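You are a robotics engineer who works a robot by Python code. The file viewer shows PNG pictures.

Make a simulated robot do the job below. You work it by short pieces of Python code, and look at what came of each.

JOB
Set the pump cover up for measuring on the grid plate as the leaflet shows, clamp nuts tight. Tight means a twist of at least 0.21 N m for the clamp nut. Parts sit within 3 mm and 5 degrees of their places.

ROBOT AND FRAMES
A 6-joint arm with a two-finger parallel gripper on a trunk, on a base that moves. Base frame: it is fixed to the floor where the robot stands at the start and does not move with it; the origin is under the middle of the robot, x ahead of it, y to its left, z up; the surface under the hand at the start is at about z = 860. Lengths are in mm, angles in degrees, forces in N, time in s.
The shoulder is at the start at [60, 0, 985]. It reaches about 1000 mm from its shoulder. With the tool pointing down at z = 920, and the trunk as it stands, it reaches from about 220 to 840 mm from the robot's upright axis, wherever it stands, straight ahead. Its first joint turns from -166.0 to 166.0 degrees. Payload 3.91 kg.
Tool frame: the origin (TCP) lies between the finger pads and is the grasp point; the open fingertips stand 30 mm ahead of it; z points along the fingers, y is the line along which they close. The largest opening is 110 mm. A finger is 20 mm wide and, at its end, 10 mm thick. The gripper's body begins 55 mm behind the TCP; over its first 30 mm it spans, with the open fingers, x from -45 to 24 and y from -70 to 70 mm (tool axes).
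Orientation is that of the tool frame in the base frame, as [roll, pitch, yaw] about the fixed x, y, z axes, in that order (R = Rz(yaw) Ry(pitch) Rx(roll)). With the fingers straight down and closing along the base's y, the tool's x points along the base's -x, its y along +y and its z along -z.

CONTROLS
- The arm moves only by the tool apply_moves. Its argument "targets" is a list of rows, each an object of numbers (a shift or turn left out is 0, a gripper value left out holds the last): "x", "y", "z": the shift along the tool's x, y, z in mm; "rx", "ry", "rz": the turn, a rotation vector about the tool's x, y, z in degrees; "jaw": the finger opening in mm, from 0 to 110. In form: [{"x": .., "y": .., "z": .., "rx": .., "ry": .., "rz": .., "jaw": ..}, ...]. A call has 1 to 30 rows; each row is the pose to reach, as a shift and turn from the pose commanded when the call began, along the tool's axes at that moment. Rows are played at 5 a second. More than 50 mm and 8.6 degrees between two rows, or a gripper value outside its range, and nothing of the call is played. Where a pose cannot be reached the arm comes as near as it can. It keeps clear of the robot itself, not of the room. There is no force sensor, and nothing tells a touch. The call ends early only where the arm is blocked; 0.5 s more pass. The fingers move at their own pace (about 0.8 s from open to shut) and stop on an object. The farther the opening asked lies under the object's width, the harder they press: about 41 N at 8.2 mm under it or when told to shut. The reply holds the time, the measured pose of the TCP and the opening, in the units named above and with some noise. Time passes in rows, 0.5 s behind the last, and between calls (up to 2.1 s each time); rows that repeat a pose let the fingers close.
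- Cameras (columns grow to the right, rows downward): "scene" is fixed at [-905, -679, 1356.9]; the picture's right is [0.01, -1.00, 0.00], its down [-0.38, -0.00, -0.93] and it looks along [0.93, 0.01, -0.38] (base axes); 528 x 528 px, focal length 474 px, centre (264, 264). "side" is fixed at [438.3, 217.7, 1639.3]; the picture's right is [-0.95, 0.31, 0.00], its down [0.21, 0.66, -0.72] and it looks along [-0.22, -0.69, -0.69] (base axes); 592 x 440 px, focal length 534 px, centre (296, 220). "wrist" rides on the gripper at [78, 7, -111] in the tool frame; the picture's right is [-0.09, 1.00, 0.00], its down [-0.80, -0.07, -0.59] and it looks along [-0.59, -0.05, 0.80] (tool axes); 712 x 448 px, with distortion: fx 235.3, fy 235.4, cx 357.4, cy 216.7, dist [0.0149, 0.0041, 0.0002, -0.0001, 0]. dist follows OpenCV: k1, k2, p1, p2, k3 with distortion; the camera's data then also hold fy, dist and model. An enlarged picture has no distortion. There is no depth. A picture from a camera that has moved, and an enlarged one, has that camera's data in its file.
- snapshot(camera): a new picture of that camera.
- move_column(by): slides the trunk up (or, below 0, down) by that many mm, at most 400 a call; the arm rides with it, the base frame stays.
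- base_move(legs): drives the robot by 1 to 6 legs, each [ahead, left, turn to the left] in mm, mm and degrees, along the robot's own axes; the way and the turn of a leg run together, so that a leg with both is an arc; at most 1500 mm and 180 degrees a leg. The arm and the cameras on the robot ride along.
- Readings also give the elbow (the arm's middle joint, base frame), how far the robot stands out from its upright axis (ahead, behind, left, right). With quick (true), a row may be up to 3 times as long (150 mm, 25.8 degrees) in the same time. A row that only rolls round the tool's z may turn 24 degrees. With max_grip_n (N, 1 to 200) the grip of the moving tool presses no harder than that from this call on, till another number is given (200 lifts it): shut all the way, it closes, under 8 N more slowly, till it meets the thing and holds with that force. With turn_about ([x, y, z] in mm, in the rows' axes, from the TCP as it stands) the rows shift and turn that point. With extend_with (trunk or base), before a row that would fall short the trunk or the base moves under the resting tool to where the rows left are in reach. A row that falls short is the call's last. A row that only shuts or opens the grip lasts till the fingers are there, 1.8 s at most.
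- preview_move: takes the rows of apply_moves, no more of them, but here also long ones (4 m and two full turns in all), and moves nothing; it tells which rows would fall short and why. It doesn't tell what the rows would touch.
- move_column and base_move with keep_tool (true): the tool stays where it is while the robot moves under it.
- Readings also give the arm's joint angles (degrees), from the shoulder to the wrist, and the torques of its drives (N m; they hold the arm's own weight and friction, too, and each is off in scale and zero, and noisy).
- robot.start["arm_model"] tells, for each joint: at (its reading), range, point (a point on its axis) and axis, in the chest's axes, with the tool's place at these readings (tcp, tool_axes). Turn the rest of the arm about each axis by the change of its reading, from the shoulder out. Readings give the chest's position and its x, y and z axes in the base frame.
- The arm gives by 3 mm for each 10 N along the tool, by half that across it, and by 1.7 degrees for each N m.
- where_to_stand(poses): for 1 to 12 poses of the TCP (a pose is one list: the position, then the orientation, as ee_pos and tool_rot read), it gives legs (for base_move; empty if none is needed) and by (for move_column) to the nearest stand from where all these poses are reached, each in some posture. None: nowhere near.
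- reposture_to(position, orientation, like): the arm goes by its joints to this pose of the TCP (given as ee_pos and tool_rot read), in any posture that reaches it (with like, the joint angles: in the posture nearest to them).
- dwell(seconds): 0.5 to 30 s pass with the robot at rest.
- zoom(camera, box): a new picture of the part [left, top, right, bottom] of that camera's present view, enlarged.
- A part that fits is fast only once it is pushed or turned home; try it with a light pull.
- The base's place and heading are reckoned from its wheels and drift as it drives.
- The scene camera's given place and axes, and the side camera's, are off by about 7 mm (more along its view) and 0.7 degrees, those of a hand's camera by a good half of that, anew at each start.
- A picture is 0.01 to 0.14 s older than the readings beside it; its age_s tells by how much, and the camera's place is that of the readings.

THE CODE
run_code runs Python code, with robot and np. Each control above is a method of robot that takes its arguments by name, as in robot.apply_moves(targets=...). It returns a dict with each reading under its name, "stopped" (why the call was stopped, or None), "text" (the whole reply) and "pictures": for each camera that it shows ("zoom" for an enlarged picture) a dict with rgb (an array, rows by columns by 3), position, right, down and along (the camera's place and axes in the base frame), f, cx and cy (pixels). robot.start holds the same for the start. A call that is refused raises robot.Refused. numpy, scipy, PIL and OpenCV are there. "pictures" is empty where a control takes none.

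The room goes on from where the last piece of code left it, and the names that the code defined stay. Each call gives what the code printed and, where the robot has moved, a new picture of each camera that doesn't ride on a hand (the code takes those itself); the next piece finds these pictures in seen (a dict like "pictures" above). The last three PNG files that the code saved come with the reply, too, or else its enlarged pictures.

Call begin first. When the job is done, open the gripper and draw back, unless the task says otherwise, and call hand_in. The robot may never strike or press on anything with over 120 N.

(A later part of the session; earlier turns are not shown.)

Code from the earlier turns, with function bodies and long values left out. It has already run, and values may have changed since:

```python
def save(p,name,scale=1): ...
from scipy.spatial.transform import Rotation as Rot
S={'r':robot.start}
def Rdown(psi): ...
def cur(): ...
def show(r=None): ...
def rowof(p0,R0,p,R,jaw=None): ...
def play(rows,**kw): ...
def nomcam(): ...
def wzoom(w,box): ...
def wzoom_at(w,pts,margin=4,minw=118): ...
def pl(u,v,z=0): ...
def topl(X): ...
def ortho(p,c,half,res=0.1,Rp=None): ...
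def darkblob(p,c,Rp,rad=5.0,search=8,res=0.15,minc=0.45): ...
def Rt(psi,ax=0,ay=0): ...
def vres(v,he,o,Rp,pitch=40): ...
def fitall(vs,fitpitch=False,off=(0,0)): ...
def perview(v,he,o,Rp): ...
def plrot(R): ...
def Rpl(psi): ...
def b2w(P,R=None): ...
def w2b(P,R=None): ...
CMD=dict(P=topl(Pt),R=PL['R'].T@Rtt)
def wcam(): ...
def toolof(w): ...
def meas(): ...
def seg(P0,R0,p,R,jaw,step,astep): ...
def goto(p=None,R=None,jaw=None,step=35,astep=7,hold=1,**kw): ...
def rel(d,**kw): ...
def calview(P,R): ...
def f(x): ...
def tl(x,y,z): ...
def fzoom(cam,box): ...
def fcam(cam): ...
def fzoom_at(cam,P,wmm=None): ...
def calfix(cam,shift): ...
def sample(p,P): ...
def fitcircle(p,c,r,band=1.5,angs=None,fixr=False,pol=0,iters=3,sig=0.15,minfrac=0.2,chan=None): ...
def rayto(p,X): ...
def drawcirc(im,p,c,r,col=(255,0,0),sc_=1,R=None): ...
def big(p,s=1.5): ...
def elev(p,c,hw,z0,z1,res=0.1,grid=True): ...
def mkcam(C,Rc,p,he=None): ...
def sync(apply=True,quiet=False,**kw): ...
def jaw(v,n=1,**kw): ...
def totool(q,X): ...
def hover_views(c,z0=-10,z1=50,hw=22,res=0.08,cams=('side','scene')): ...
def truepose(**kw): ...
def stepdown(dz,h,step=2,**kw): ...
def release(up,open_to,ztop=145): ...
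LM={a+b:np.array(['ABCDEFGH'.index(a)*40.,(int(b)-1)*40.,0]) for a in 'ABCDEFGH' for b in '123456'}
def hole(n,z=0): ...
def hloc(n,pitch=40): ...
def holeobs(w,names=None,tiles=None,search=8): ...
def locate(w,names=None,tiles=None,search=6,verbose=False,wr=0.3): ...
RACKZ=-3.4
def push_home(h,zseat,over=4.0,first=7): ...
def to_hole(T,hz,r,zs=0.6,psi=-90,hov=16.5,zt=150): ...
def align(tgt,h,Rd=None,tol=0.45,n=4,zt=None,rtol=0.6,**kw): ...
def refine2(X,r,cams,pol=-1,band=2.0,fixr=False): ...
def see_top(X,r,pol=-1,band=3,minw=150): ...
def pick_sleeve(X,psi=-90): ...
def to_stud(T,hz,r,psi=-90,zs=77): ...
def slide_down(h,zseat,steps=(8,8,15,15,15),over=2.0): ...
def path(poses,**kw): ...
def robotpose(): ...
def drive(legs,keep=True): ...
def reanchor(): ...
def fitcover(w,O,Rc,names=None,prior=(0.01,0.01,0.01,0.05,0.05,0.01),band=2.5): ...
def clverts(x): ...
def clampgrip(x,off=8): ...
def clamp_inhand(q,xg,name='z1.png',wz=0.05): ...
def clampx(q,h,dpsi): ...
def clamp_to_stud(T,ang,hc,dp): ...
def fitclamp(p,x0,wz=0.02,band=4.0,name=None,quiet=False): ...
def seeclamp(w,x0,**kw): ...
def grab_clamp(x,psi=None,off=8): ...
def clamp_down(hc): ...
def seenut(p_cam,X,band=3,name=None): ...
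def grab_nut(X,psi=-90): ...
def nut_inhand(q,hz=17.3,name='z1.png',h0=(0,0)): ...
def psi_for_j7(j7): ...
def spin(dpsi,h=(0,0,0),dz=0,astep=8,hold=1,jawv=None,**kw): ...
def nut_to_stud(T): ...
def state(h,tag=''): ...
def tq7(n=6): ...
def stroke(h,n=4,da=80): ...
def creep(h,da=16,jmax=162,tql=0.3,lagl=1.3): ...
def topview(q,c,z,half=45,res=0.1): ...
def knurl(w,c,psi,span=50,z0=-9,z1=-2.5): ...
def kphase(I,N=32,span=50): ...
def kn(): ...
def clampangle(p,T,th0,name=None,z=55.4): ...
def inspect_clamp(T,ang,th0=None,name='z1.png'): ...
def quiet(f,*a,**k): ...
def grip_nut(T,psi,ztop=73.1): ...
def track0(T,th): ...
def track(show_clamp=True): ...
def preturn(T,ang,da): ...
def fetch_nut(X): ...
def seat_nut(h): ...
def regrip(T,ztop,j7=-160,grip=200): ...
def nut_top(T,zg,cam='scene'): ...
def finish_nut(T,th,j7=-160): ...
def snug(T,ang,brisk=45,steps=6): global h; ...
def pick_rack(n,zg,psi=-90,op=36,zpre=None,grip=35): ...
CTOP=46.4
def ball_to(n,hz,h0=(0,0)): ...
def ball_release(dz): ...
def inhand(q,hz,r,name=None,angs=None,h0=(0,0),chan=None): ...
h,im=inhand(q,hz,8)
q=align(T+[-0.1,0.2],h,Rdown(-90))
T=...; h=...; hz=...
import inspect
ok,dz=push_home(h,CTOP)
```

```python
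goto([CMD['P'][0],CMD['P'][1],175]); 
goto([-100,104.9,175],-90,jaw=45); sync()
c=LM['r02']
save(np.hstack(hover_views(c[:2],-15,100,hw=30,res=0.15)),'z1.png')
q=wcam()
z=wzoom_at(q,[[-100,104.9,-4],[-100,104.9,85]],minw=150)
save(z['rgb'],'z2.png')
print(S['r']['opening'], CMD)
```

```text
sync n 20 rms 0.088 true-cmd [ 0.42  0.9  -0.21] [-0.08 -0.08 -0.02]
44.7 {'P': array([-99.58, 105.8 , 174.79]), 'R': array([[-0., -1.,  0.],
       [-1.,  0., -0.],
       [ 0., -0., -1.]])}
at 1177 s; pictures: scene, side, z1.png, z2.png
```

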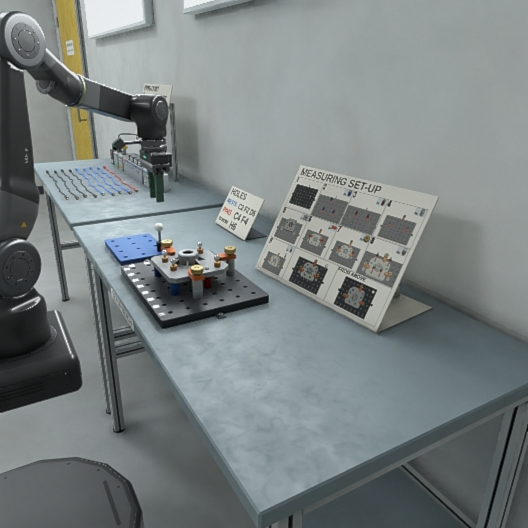

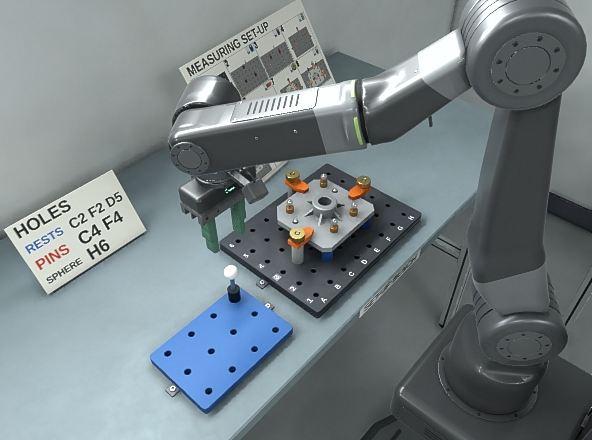

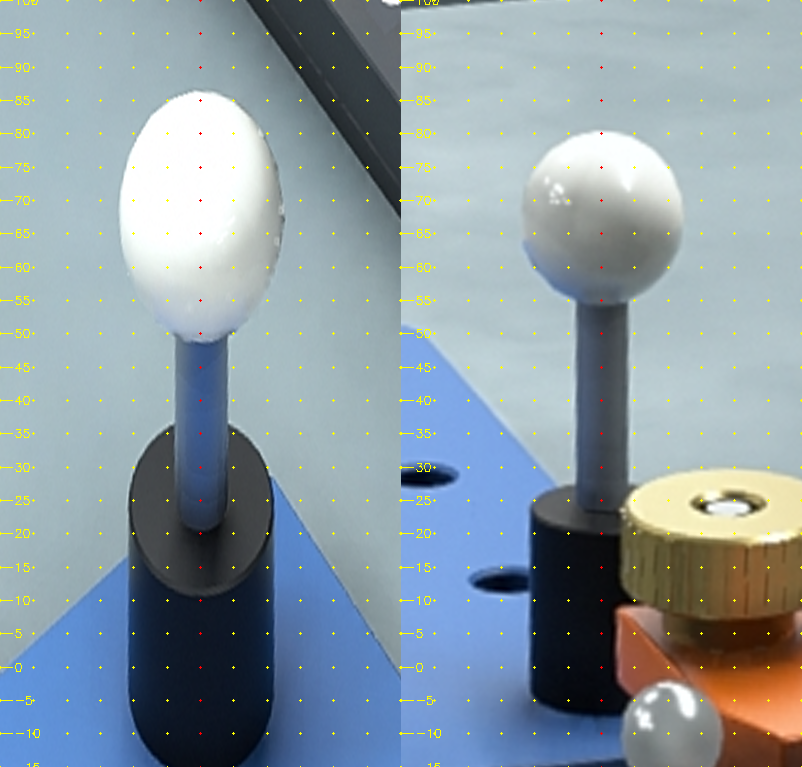

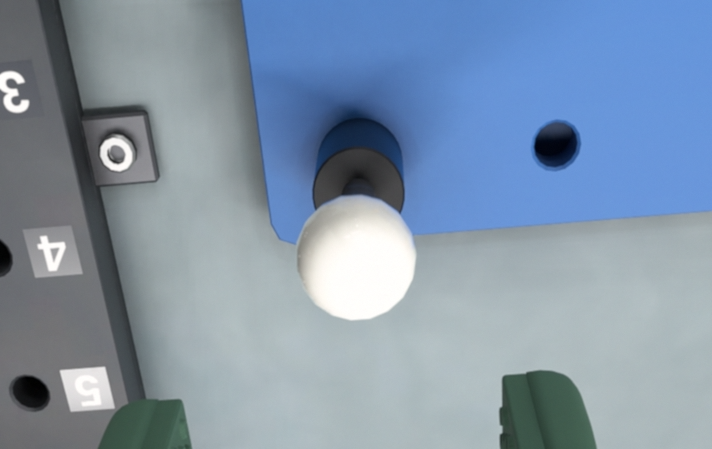

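```python
z=robot.zoom(camera='scene',box=[255,160,435,340])['pictures']['zoom']
save(z['rgb'],'z1.png',2)
z=robot.zoom(camera='scene',box=[275,235,365,325])['pictures']['zoom']
save(z['rgb'],'z2.png',2)
print(S['r']['text'])
```

```text
clock: 1177.2
ee_pos: [368.7, -379.6, 1056.1]
tool_rot: [-179.9, -0.1, 119.7]
opening: 44.7
joint angles: [-35.3, 21.7, 0.0, 83.4, 0.0, 75.0, 35.7]
joint torques: [1.54, -13.7, -0.36, -11.91, -0.99, 0.02, 0.07]
elbow: [90.1, -181.3, 1399.5]
joints allow a turn about the tool's z of: [130.0, -200.0]
trunk travel left (down, up): [-400.0, 140.0]
robot x, y, heading: [-42.6, -83.5, -60.0]
stands out: [513.0, 280.0, 311.0, 280.0]
chest position: [-40.8, -82.0, 985.5]
chest axes: [[0.5014, -0.8652, -0.0006], [0.8652, 0.5014, -0.0006], [0.0008, -0.0002, 1.0]]
at 1177 s; pictures: z1.png, z2.png
```

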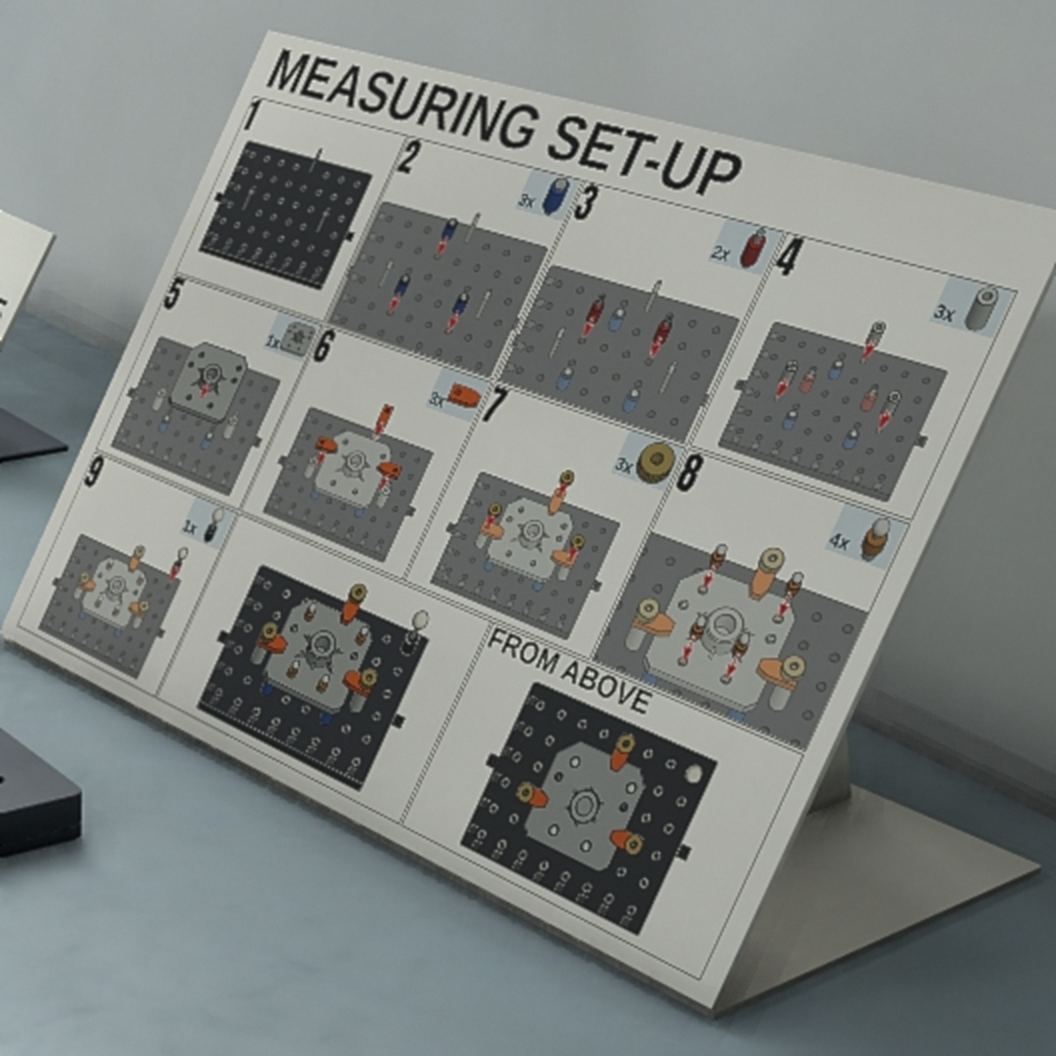

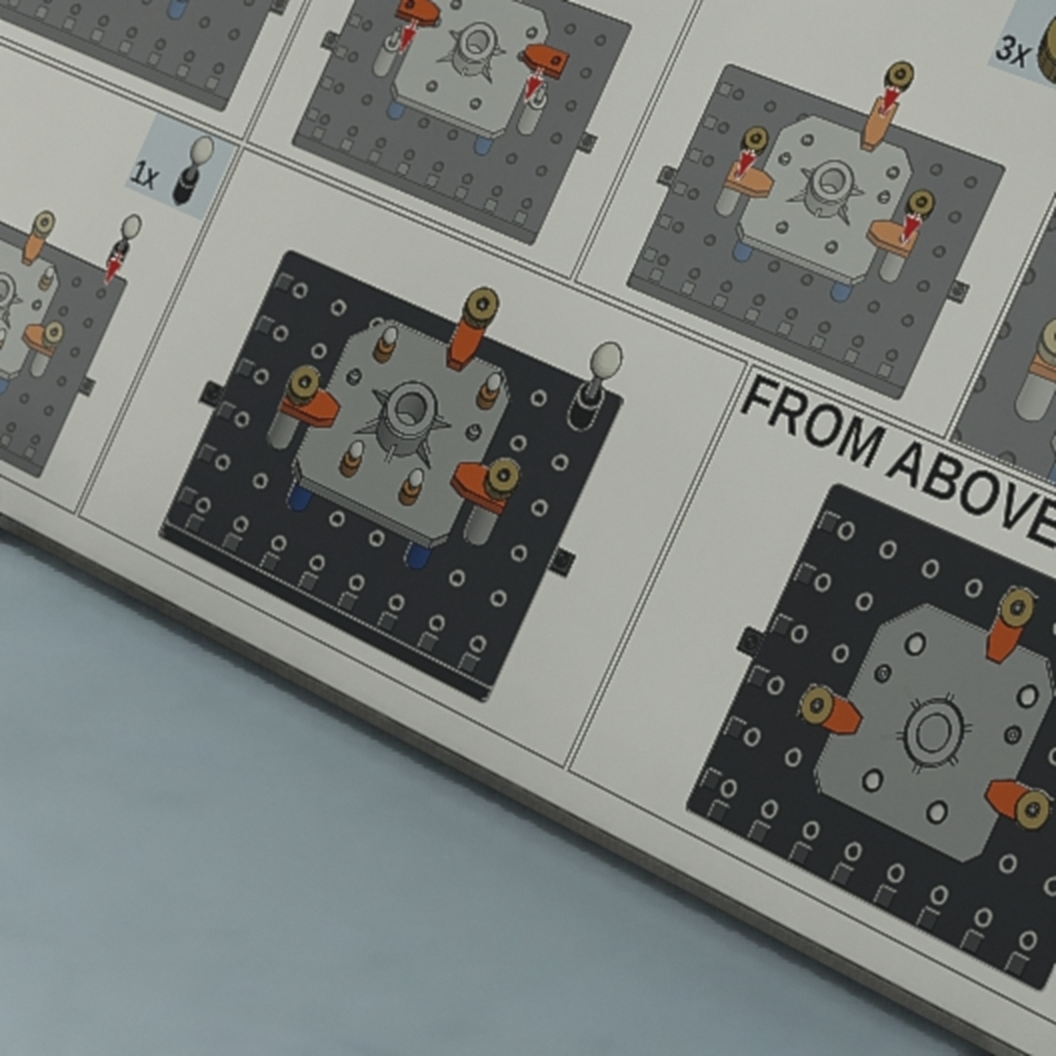

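```python
def Rt(psi,th=25): return Rdown(psi)@Rot.from_euler('y',-th,degrees=True).as_matrix()
Rp=Rt(-90); Rq=Rt(-60)
print(Rp[:,2])
G=np.array([-100,104.9,15.]); Pp=G-19*Rp[:,2]
Pq=np.array([280,200,19.])-19*Rq[:,2]
rows=[rowof(CMD['P'],CMD['R'],np.array(p,float),R,None) for p,R in [(Pp+[0,0,130],Rp),(Pp,Rp),(Pp+[0,0,150],Rp),(Pq+[0,0,150],Rq),(Pq,Rq)]]
print(robot.preview_move(targets=rows)['text'])
goto(Pp+[0,0,115],Rp,jaw=46); sync()
goto(Pp+[0,0,85],Rp,step=20); q=sync()
save(q['rgb'],'z1.png')
```

```text
[-0.    0.42 -0.91]
every row is in reach
sync n 10 rms 0.055 true-cmd [-0.63 -0.31  0.61] [ 0.12 -0.13 -0.33]
sync n 14 rms 0.102 true-cmd [ 0.09 -0.14 -0.64] [ 0.06 -0.21  0.17]
at 1180 s; pictures: scene, side, z1.png
```

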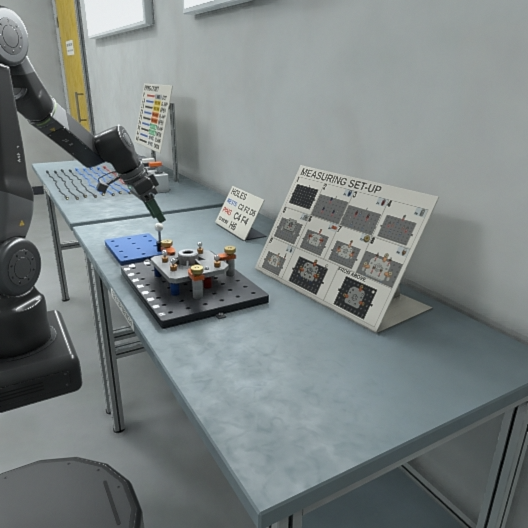

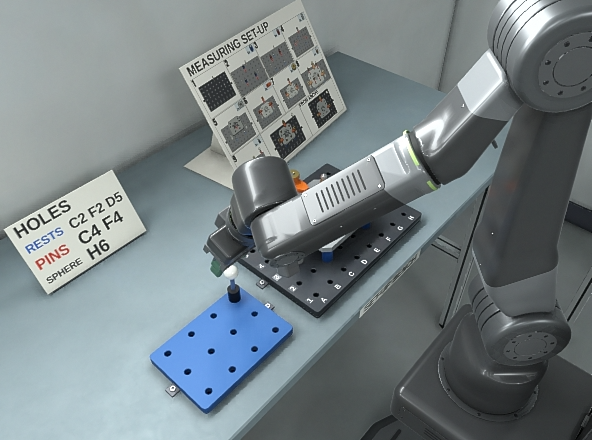

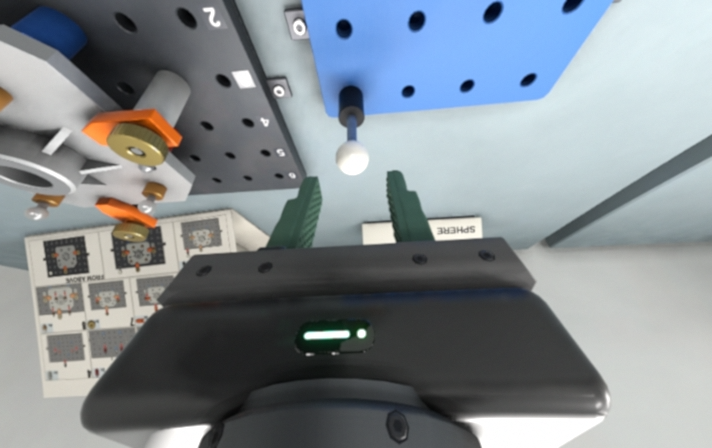

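```python
goto(Pp+[0,0,50],Rp,step=18); sync()
goto(Pp+[0,0,15],Rp,step=14); q=sync()
goto(Pp,Rp,step=8)
q,P,R=truepose(); print(P,Pp,q.get('nh'))
save(q['rgb'],'z1.png')
save(np.hstack(hover_views(c[:2],-15,110,hw=45,res=0.2)),'z2.png')
```

```text
sync n 14 rms 0.091 true-cmd [-0.07  0.32 -0.52] [-0.21  0.42  0.15]
sync n 11 rms 0.073 true-cmd [0.47 0.87 0.62] [ 0.15  0.   -0.18]
[-99.91  96.52  32.22] [-100.     96.87   32.22] 10
at 1183 s; pictures: scene, side, z1.png, z2.png
```

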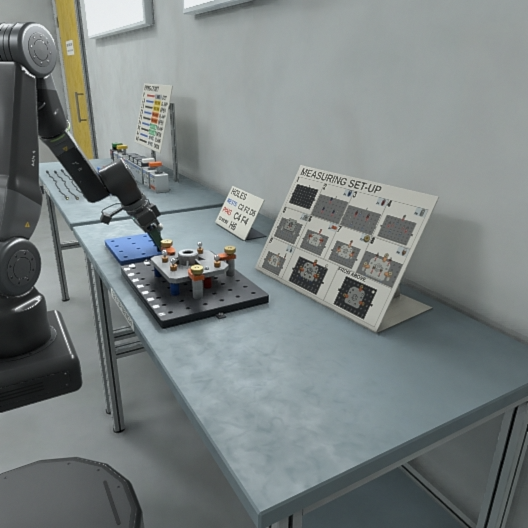

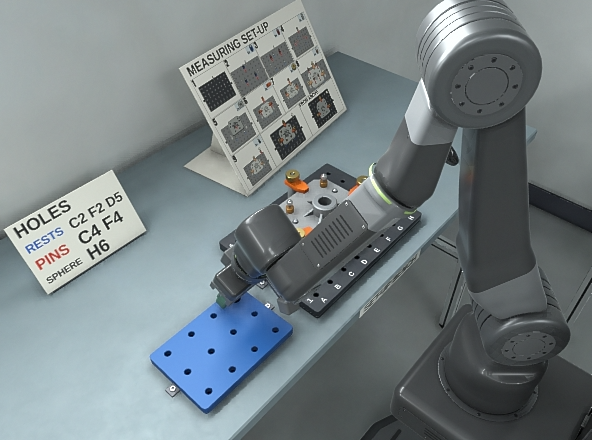

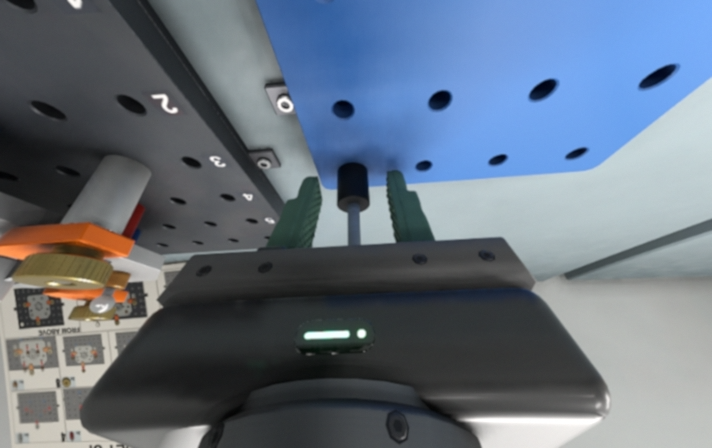

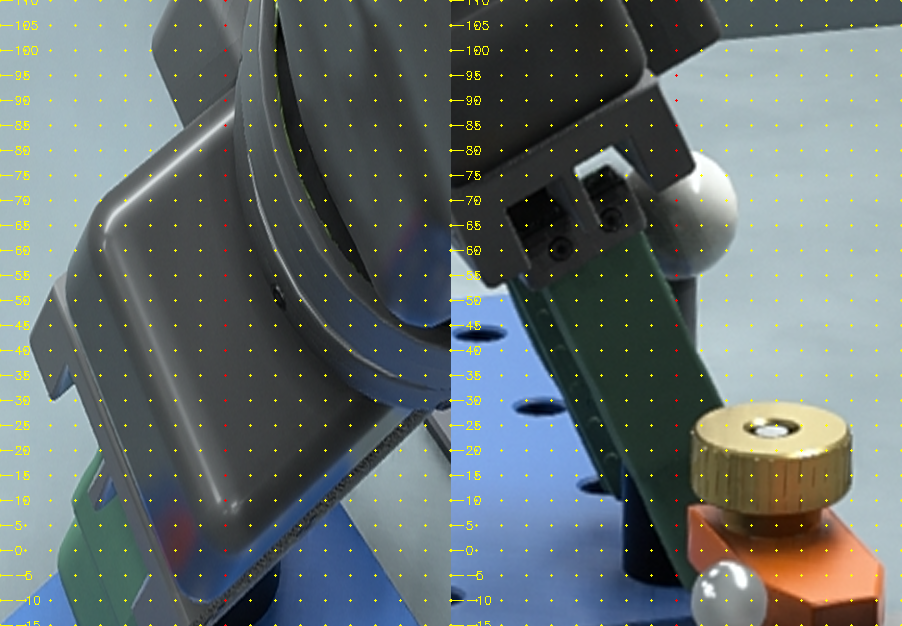

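```python
jaw(0,max_grip_n=35); jaw(0)
q,P,R=truepose(); print('grip at',P,'open',S['r']['opening'])
hS=R.T@(np.array([-100,104.9,RACKZ])-P); aS=R.T@np.array([0,0,1.]); print(hS,aS)
rel([0,0,8],step=4,hold=0); rel([0,0,16],step=8,hold=1)
q,P,R=truepose(); X=P+R@hS; print(X,S['r']['opening'])
z=wzoom_at(q,[X+[0,0,10]],minw=130)
im=big(z,1.2); drawcirc(im,z,X,11,sc_=1.2); drawcirc(im,z,X+[0,0,28],11,sc_=1.2); drawcirc(im,z,X+[0,0,-12],5,sc_=1.2); save(im,'z1.png')
save(np.hstack(hover_views(X[:2],-15,110,hw=45,res=0.2)),'z2.png')
```

```text
grip at [-99.6   95.48  32.38] open 20.7
[ 6.56  0.45 36.41] [-0.42 -0.   -0.91]
[-100.55  105.6    20.14] 20.7
at 1186 s; pictures: scene, side, z1.png, z2.png
```

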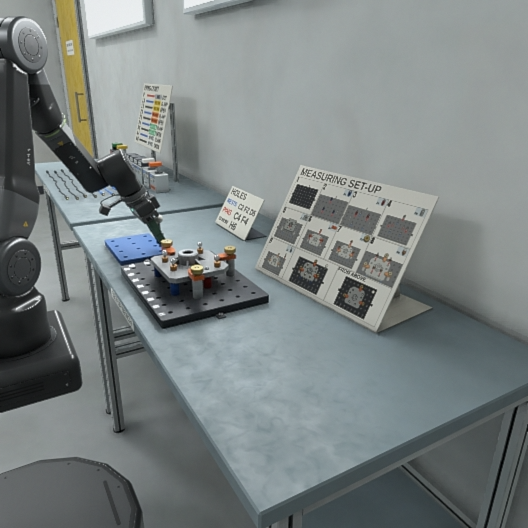

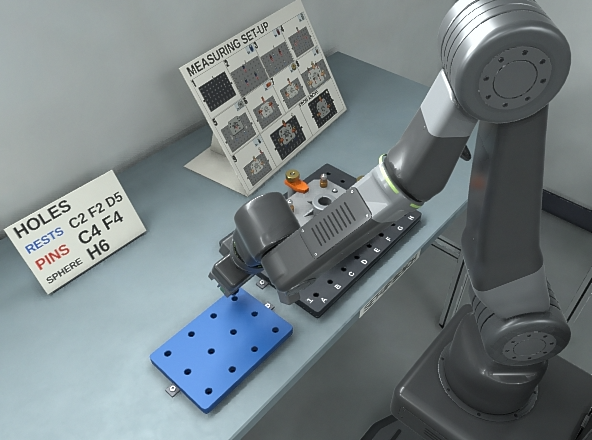

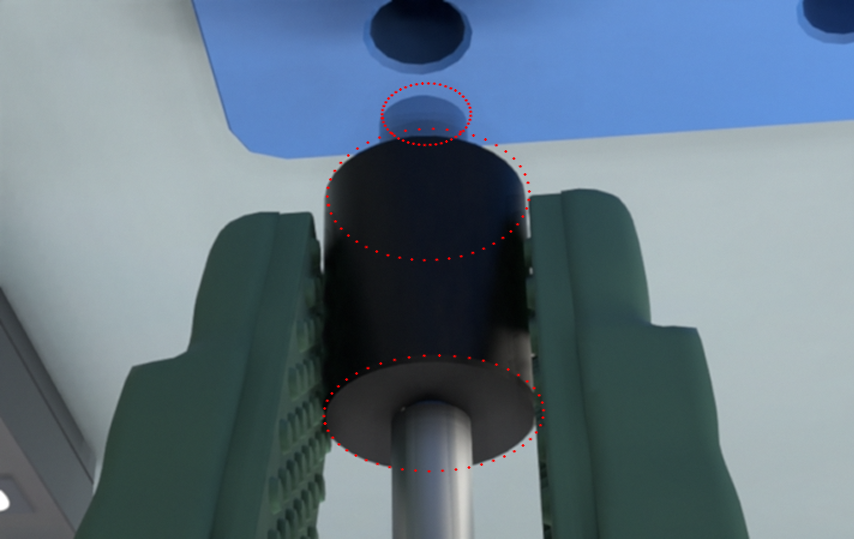

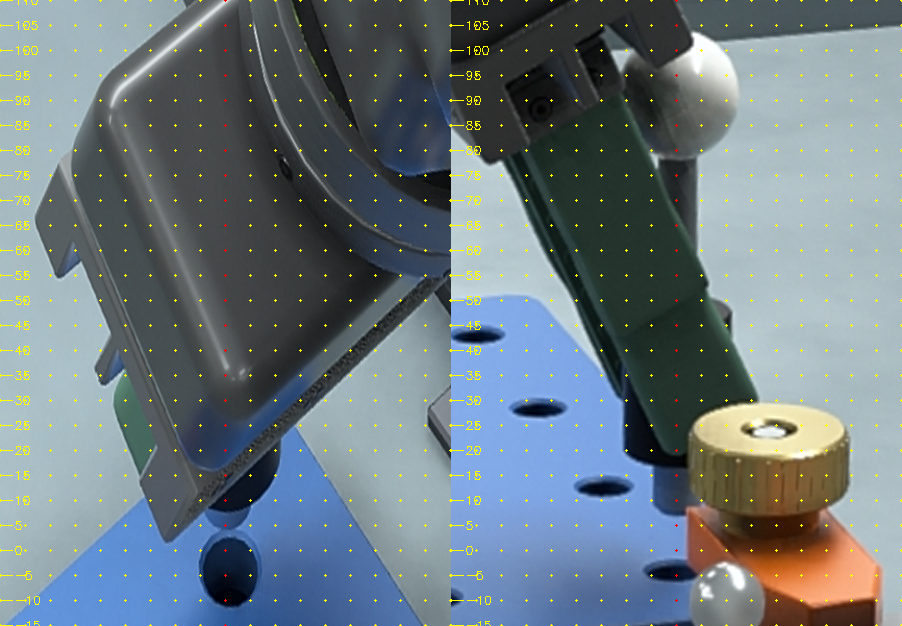

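```python
goto([*CMD['P'][:2],185],step=25)
T=np.array([280,200.])
def tcp_for(X,R,h): return np.array(X,float)-R@np.array(h,float)
goto(tcp_for([*T,150],Rq,hS),Rq,step=30,astep=4); sync()
goto(tcp_for([*T,75],Rq,hS),Rq,step=25); q=sync()
save(q['rgb'],'z1.png'); print(S['r']['opening'])
```

```text
sync n 5 rms 0.033 true-cmd [-0.52 -1.06 -0.26] [-0.12  0.1  -0.06]
sync n 6 rms 0.054 true-cmd [-0.19  1.37  1.58] [ 0.   -0.16 -0.08]
20.7
at 1193 s; pictures: scene, side, z1.png
```

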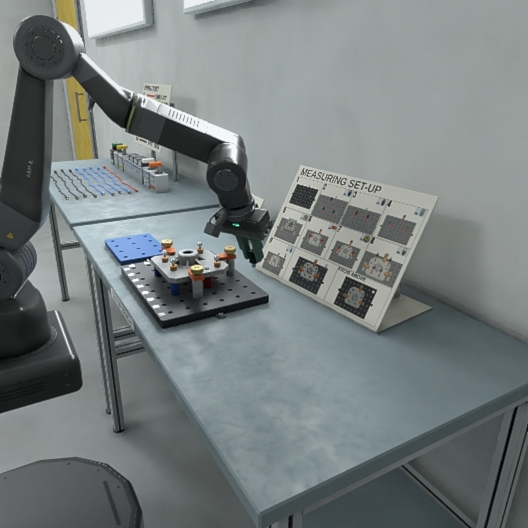

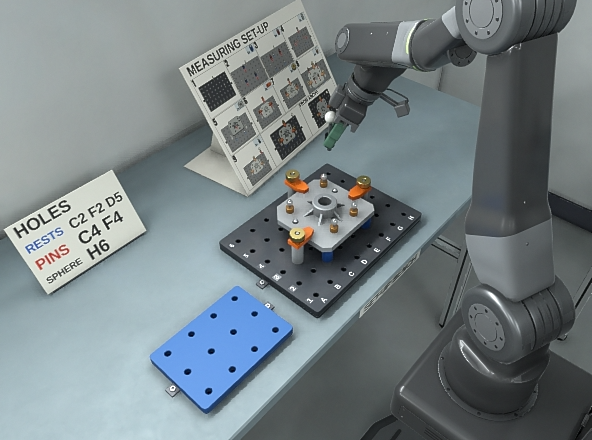

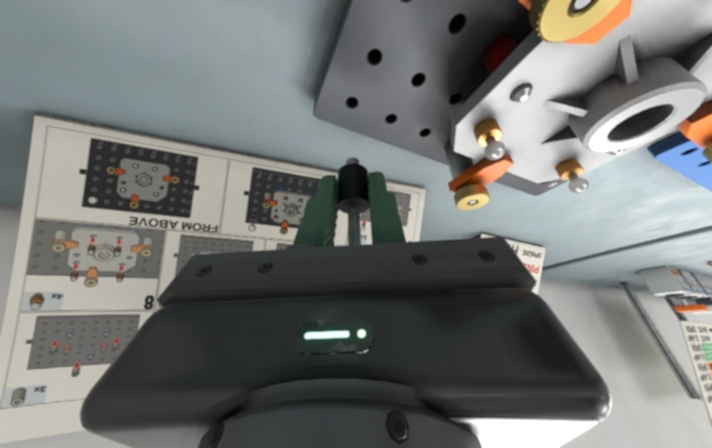

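```python
goto(tcp_for([*T,42],Rq,hS),Rq,step=17); sync()
goto(tcp_for([*T,19],Rq,hS),Rq,step=8)
q=align(T,hS,Rq)
P,R=toolof(q); X=P+R@hS
z=wzoom_at(q,[X+[0,0,5]],minw=130)
im=big(z,1.2); drawcirc(im,z,X,11,sc_=1.2); drawcirc(im,z,X+[0,0,28],11,sc_=1.2); drawcirc(im,z,np.r_[T,0],5.5,sc_=1.2); save(im,'z1.png')
save(np.hstack(hover_views(T,-12,48)),'z2.png')
save(np.hstack(hover_views(T,-15,115,hw=45,res=0.2)),'z3.png')
```

```text
sync n 6 rms 0.087 true-cmd [ 0.29 -0.68 -0.61] [-0.07 -0.24 -0.06]
  align err [ 0.13 -0.75  0.  ] [ 0.12  0.24 -0.06] n 7 z 20.03
  align err [-0.38  0.66  0.  ] [0.22 0.12 0.  ] n 5 z 19.17
  align err [0.34 0.21 0.  ] [ 0.11  0.25 -0.02] n 7 z 19.35
at 1196 s; pictures: scene, side, z1.png, z2.png, z3.png
```

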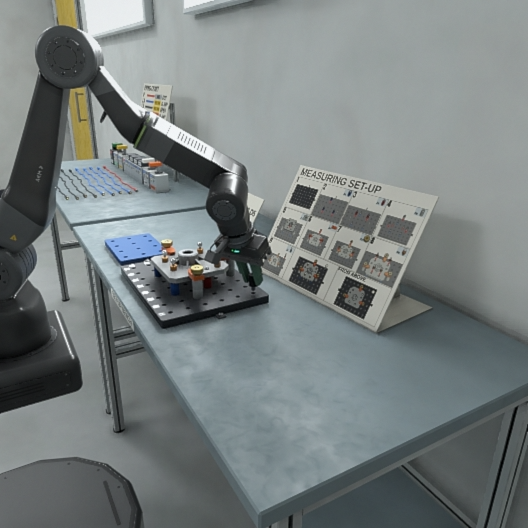

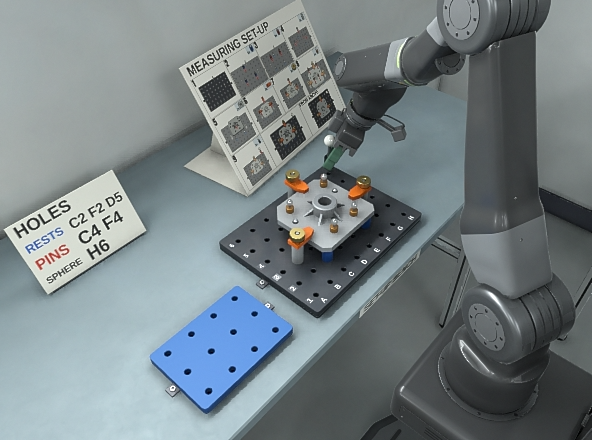

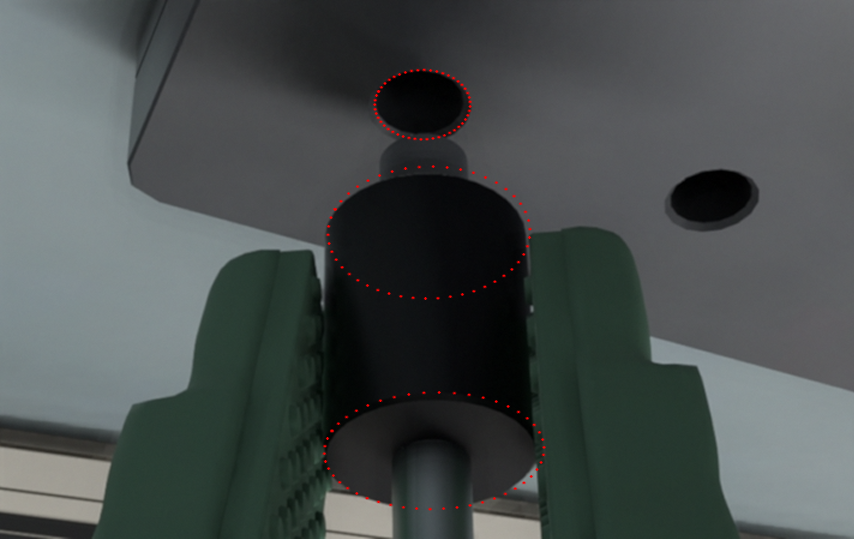

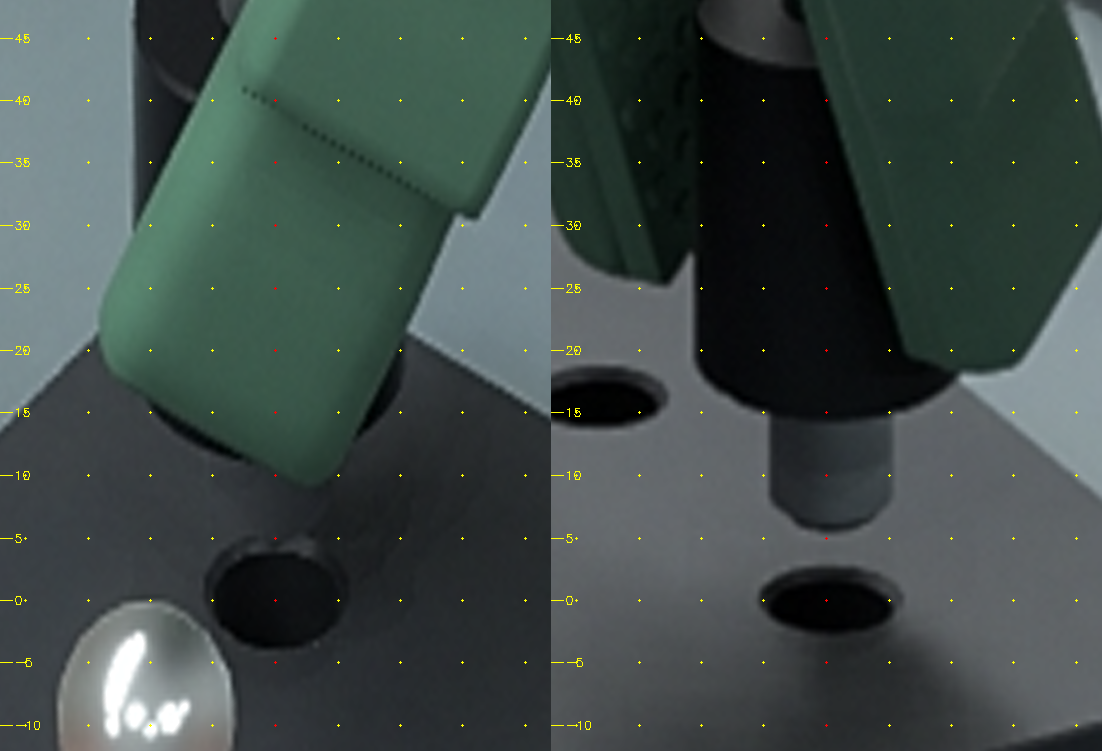

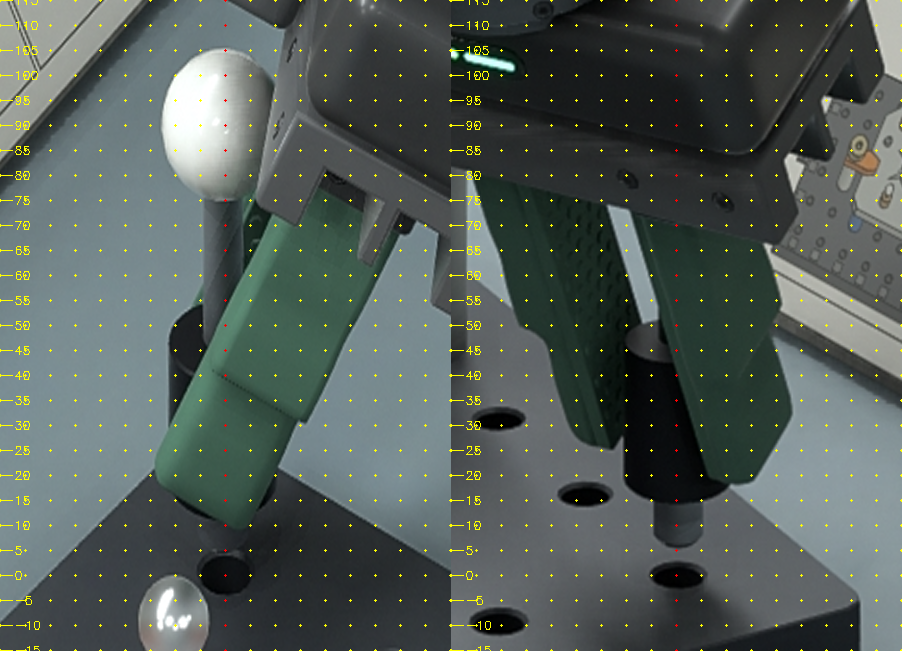

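```python
rel([0.2,-0.1,0],hold=0)
ok,dz=push_home(hS,0.6,first=9)
print(ok,dz)
save(np.hstack(hover_views(T,-12,48)),'z2.png')
```

```text
down: held pt [279.78 199.77  11.13] true-cmd [-0.31 -0.1   0.6 ] tq -15.5 -10.47 n 6
  down: held pt [280.04 199.63   5.93] true-cmd [ 0.11 -0.13  0.41] tq -16.74 -10.65 n 6
  down: held pt [280.17 199.57   0.73] true-cmd [ 0.28 -0.21  0.2 ] tq -17.98 -10.14 n 5
  down: held pt [280.1  199.59   0.53] true-cmd [ 0.11 -0.28  3.92] tq -13.86 -6.46 n 5
seated, gap -0.07
True 3.924046968927904
at 1201 s; pictures: scene, side, z2.png
```

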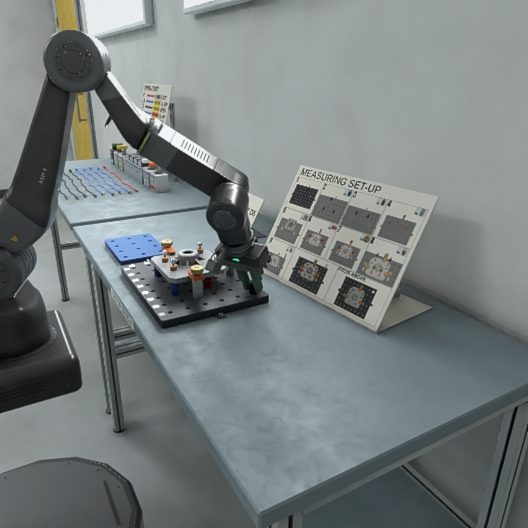

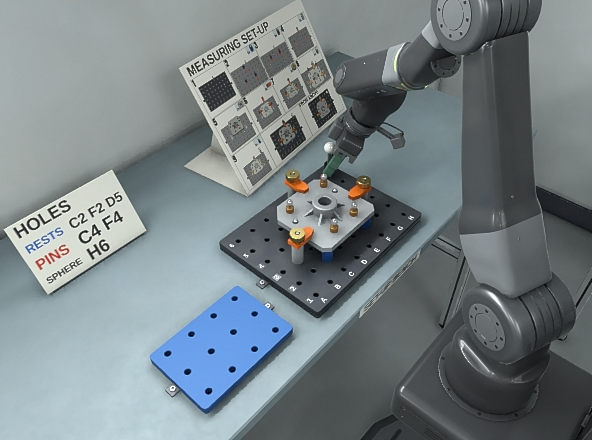

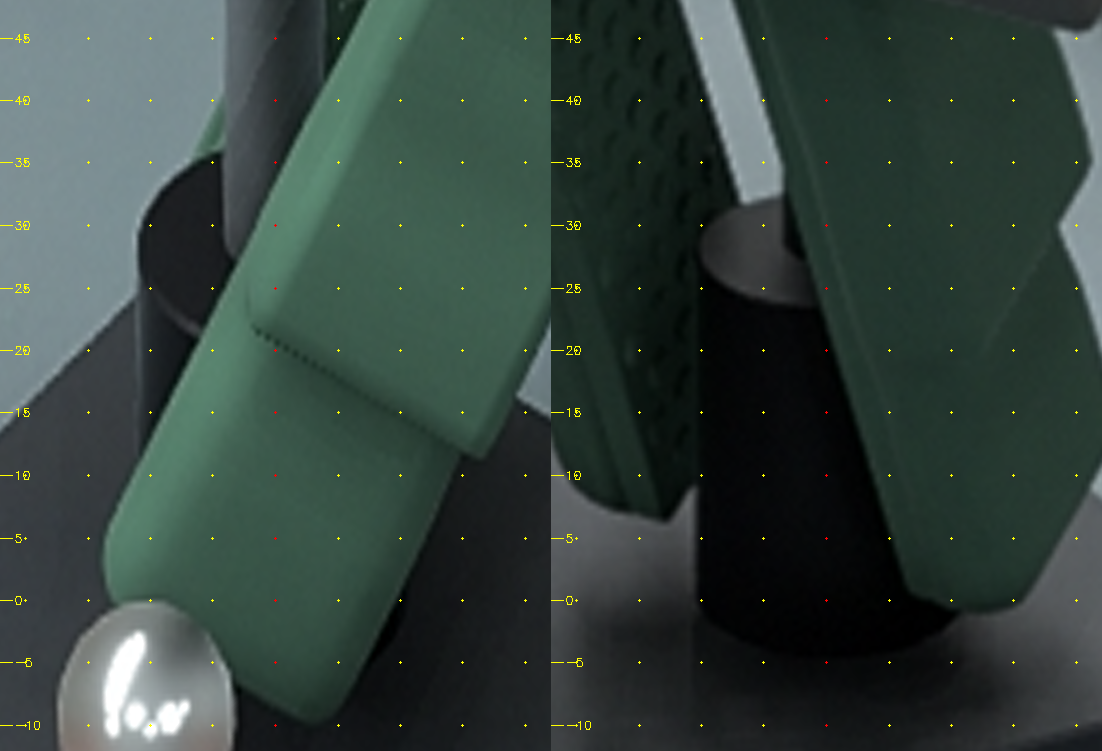

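```python
rel([0,0,dz-0.5],step=3,hold=0); jaw(48); jaw(48); print(S['r']['opening'])
rel([0,0,30],step=10,hold=0); goto([*CMD['P'][:2],190],step=25,hold=0)
goto([140,130,240],Rdown(-90),step=30,astep=5); q=sync()
save(q['rgb'],'z1.png',1.5)
save(np.hstack(hover_views(T,-15,100,hw=30,res=0.15)),'z2.png')
save(big(fzoom_at('scene',[150,110,40],400),2),'z3.png')
```

```text
47.9
sync n 23 rms 0.086 true-cmd [ 1.76 -2.59  0.58] [0.49 0.54 0.2 ]
at 1208 s; pictures: scene, side, z1.png, z2.png, z3.png
```

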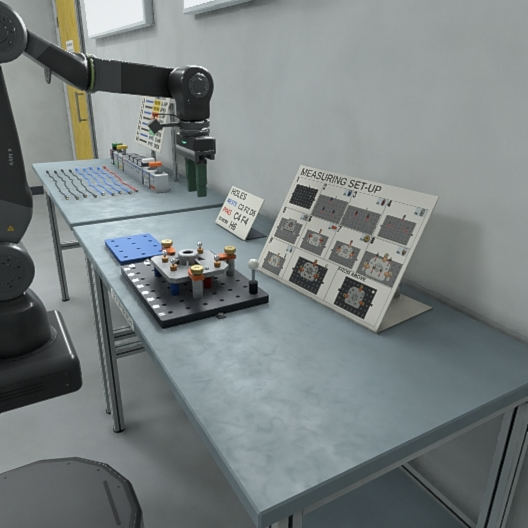

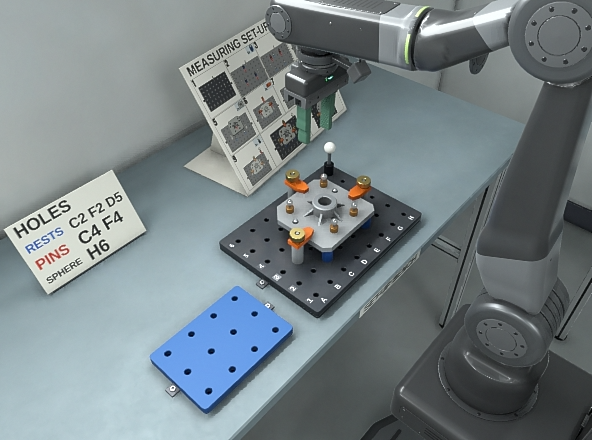

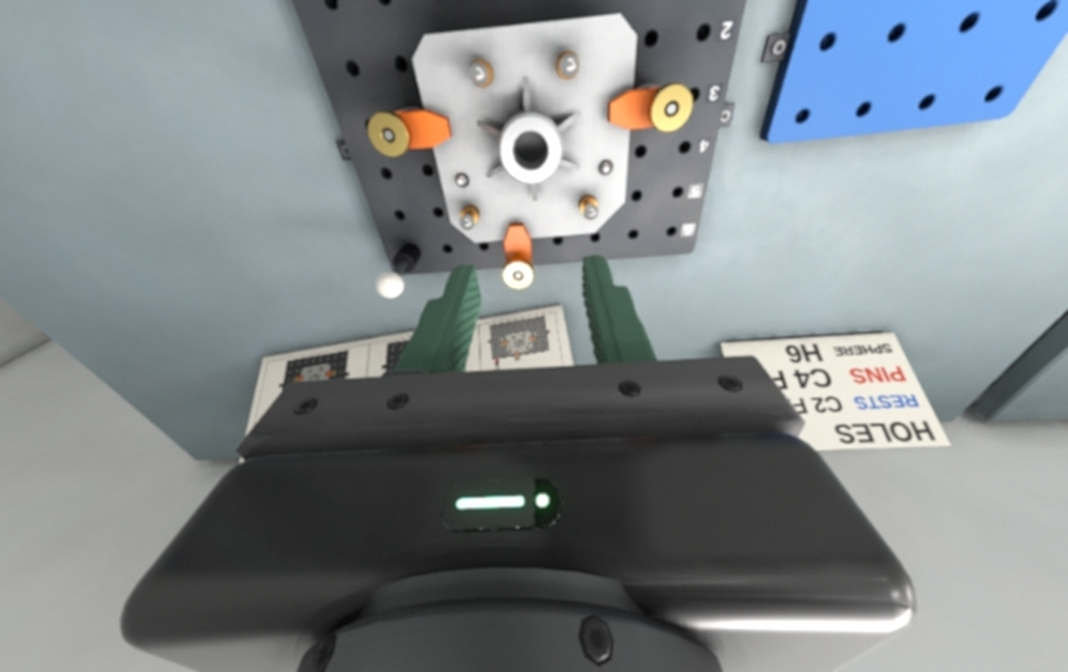

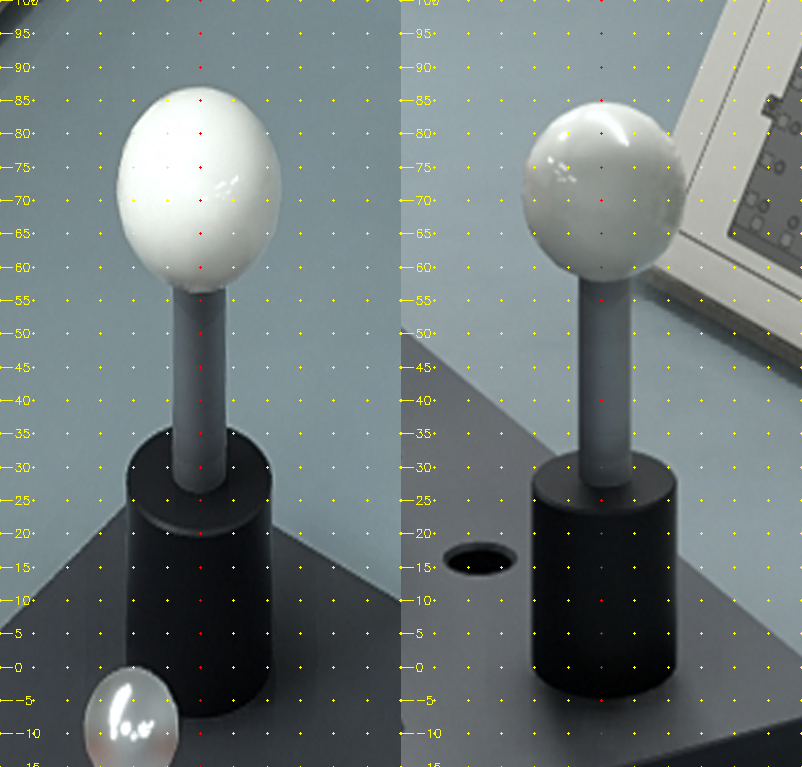

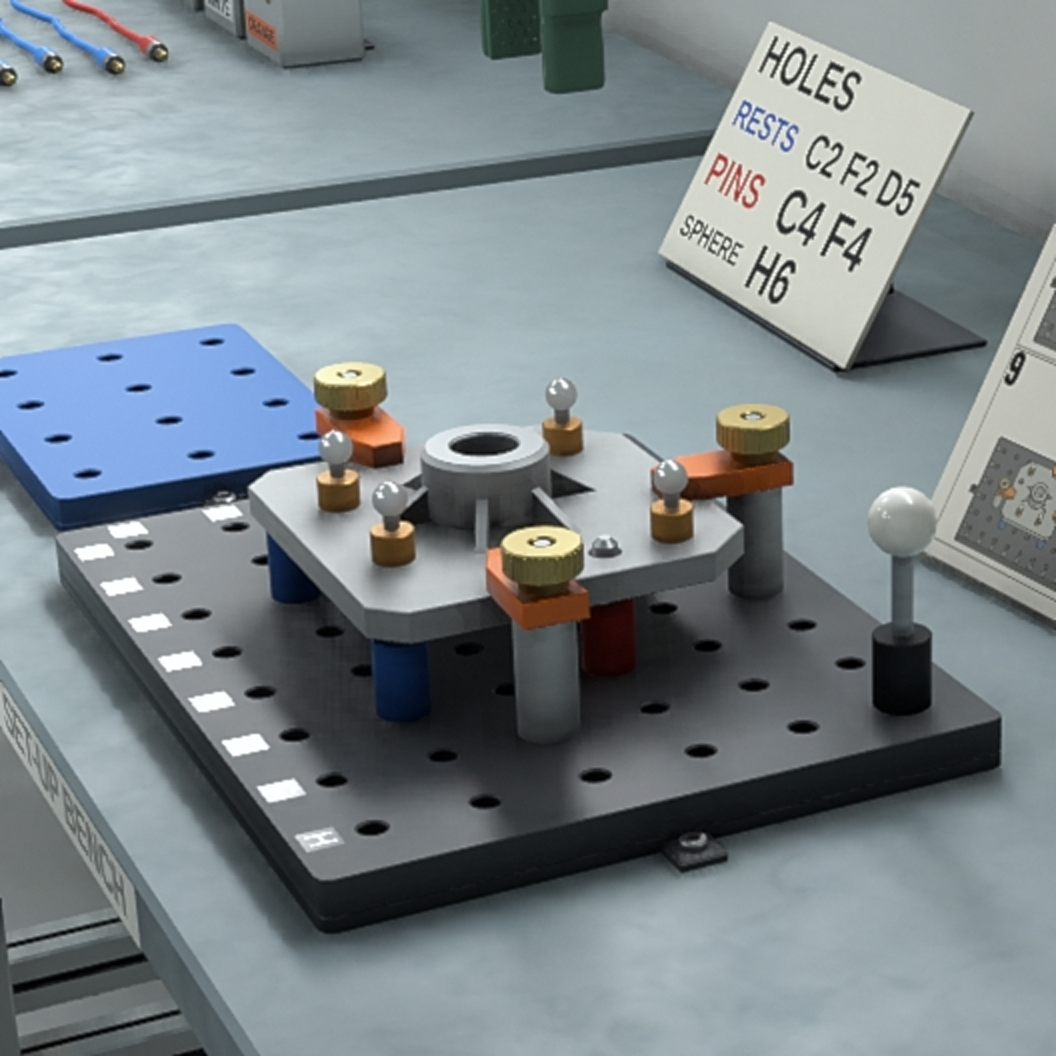

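```python
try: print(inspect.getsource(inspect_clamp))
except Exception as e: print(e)
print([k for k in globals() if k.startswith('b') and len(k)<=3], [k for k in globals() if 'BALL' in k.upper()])
s0=robot.start['pictures']
a=np.hstack([s0['scene']['rgb'],seen['scene']['rgb']]); save(a,'z1.png',1.3)
a=np.hstack([s0['side']['rgb'],seen['side']['rgb']]); save(a,'z2.png',1.2)
save(big(fzoom_at('side',[150,110,45],330),2),'z3.png')
```

```text
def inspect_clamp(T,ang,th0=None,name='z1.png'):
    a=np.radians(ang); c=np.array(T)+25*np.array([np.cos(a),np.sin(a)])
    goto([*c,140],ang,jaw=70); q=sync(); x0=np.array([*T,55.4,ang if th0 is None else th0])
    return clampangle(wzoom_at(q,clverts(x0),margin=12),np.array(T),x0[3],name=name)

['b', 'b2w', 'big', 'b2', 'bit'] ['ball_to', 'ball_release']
at 1208 s; pictures: z1.png, z2.png, z3.png
```

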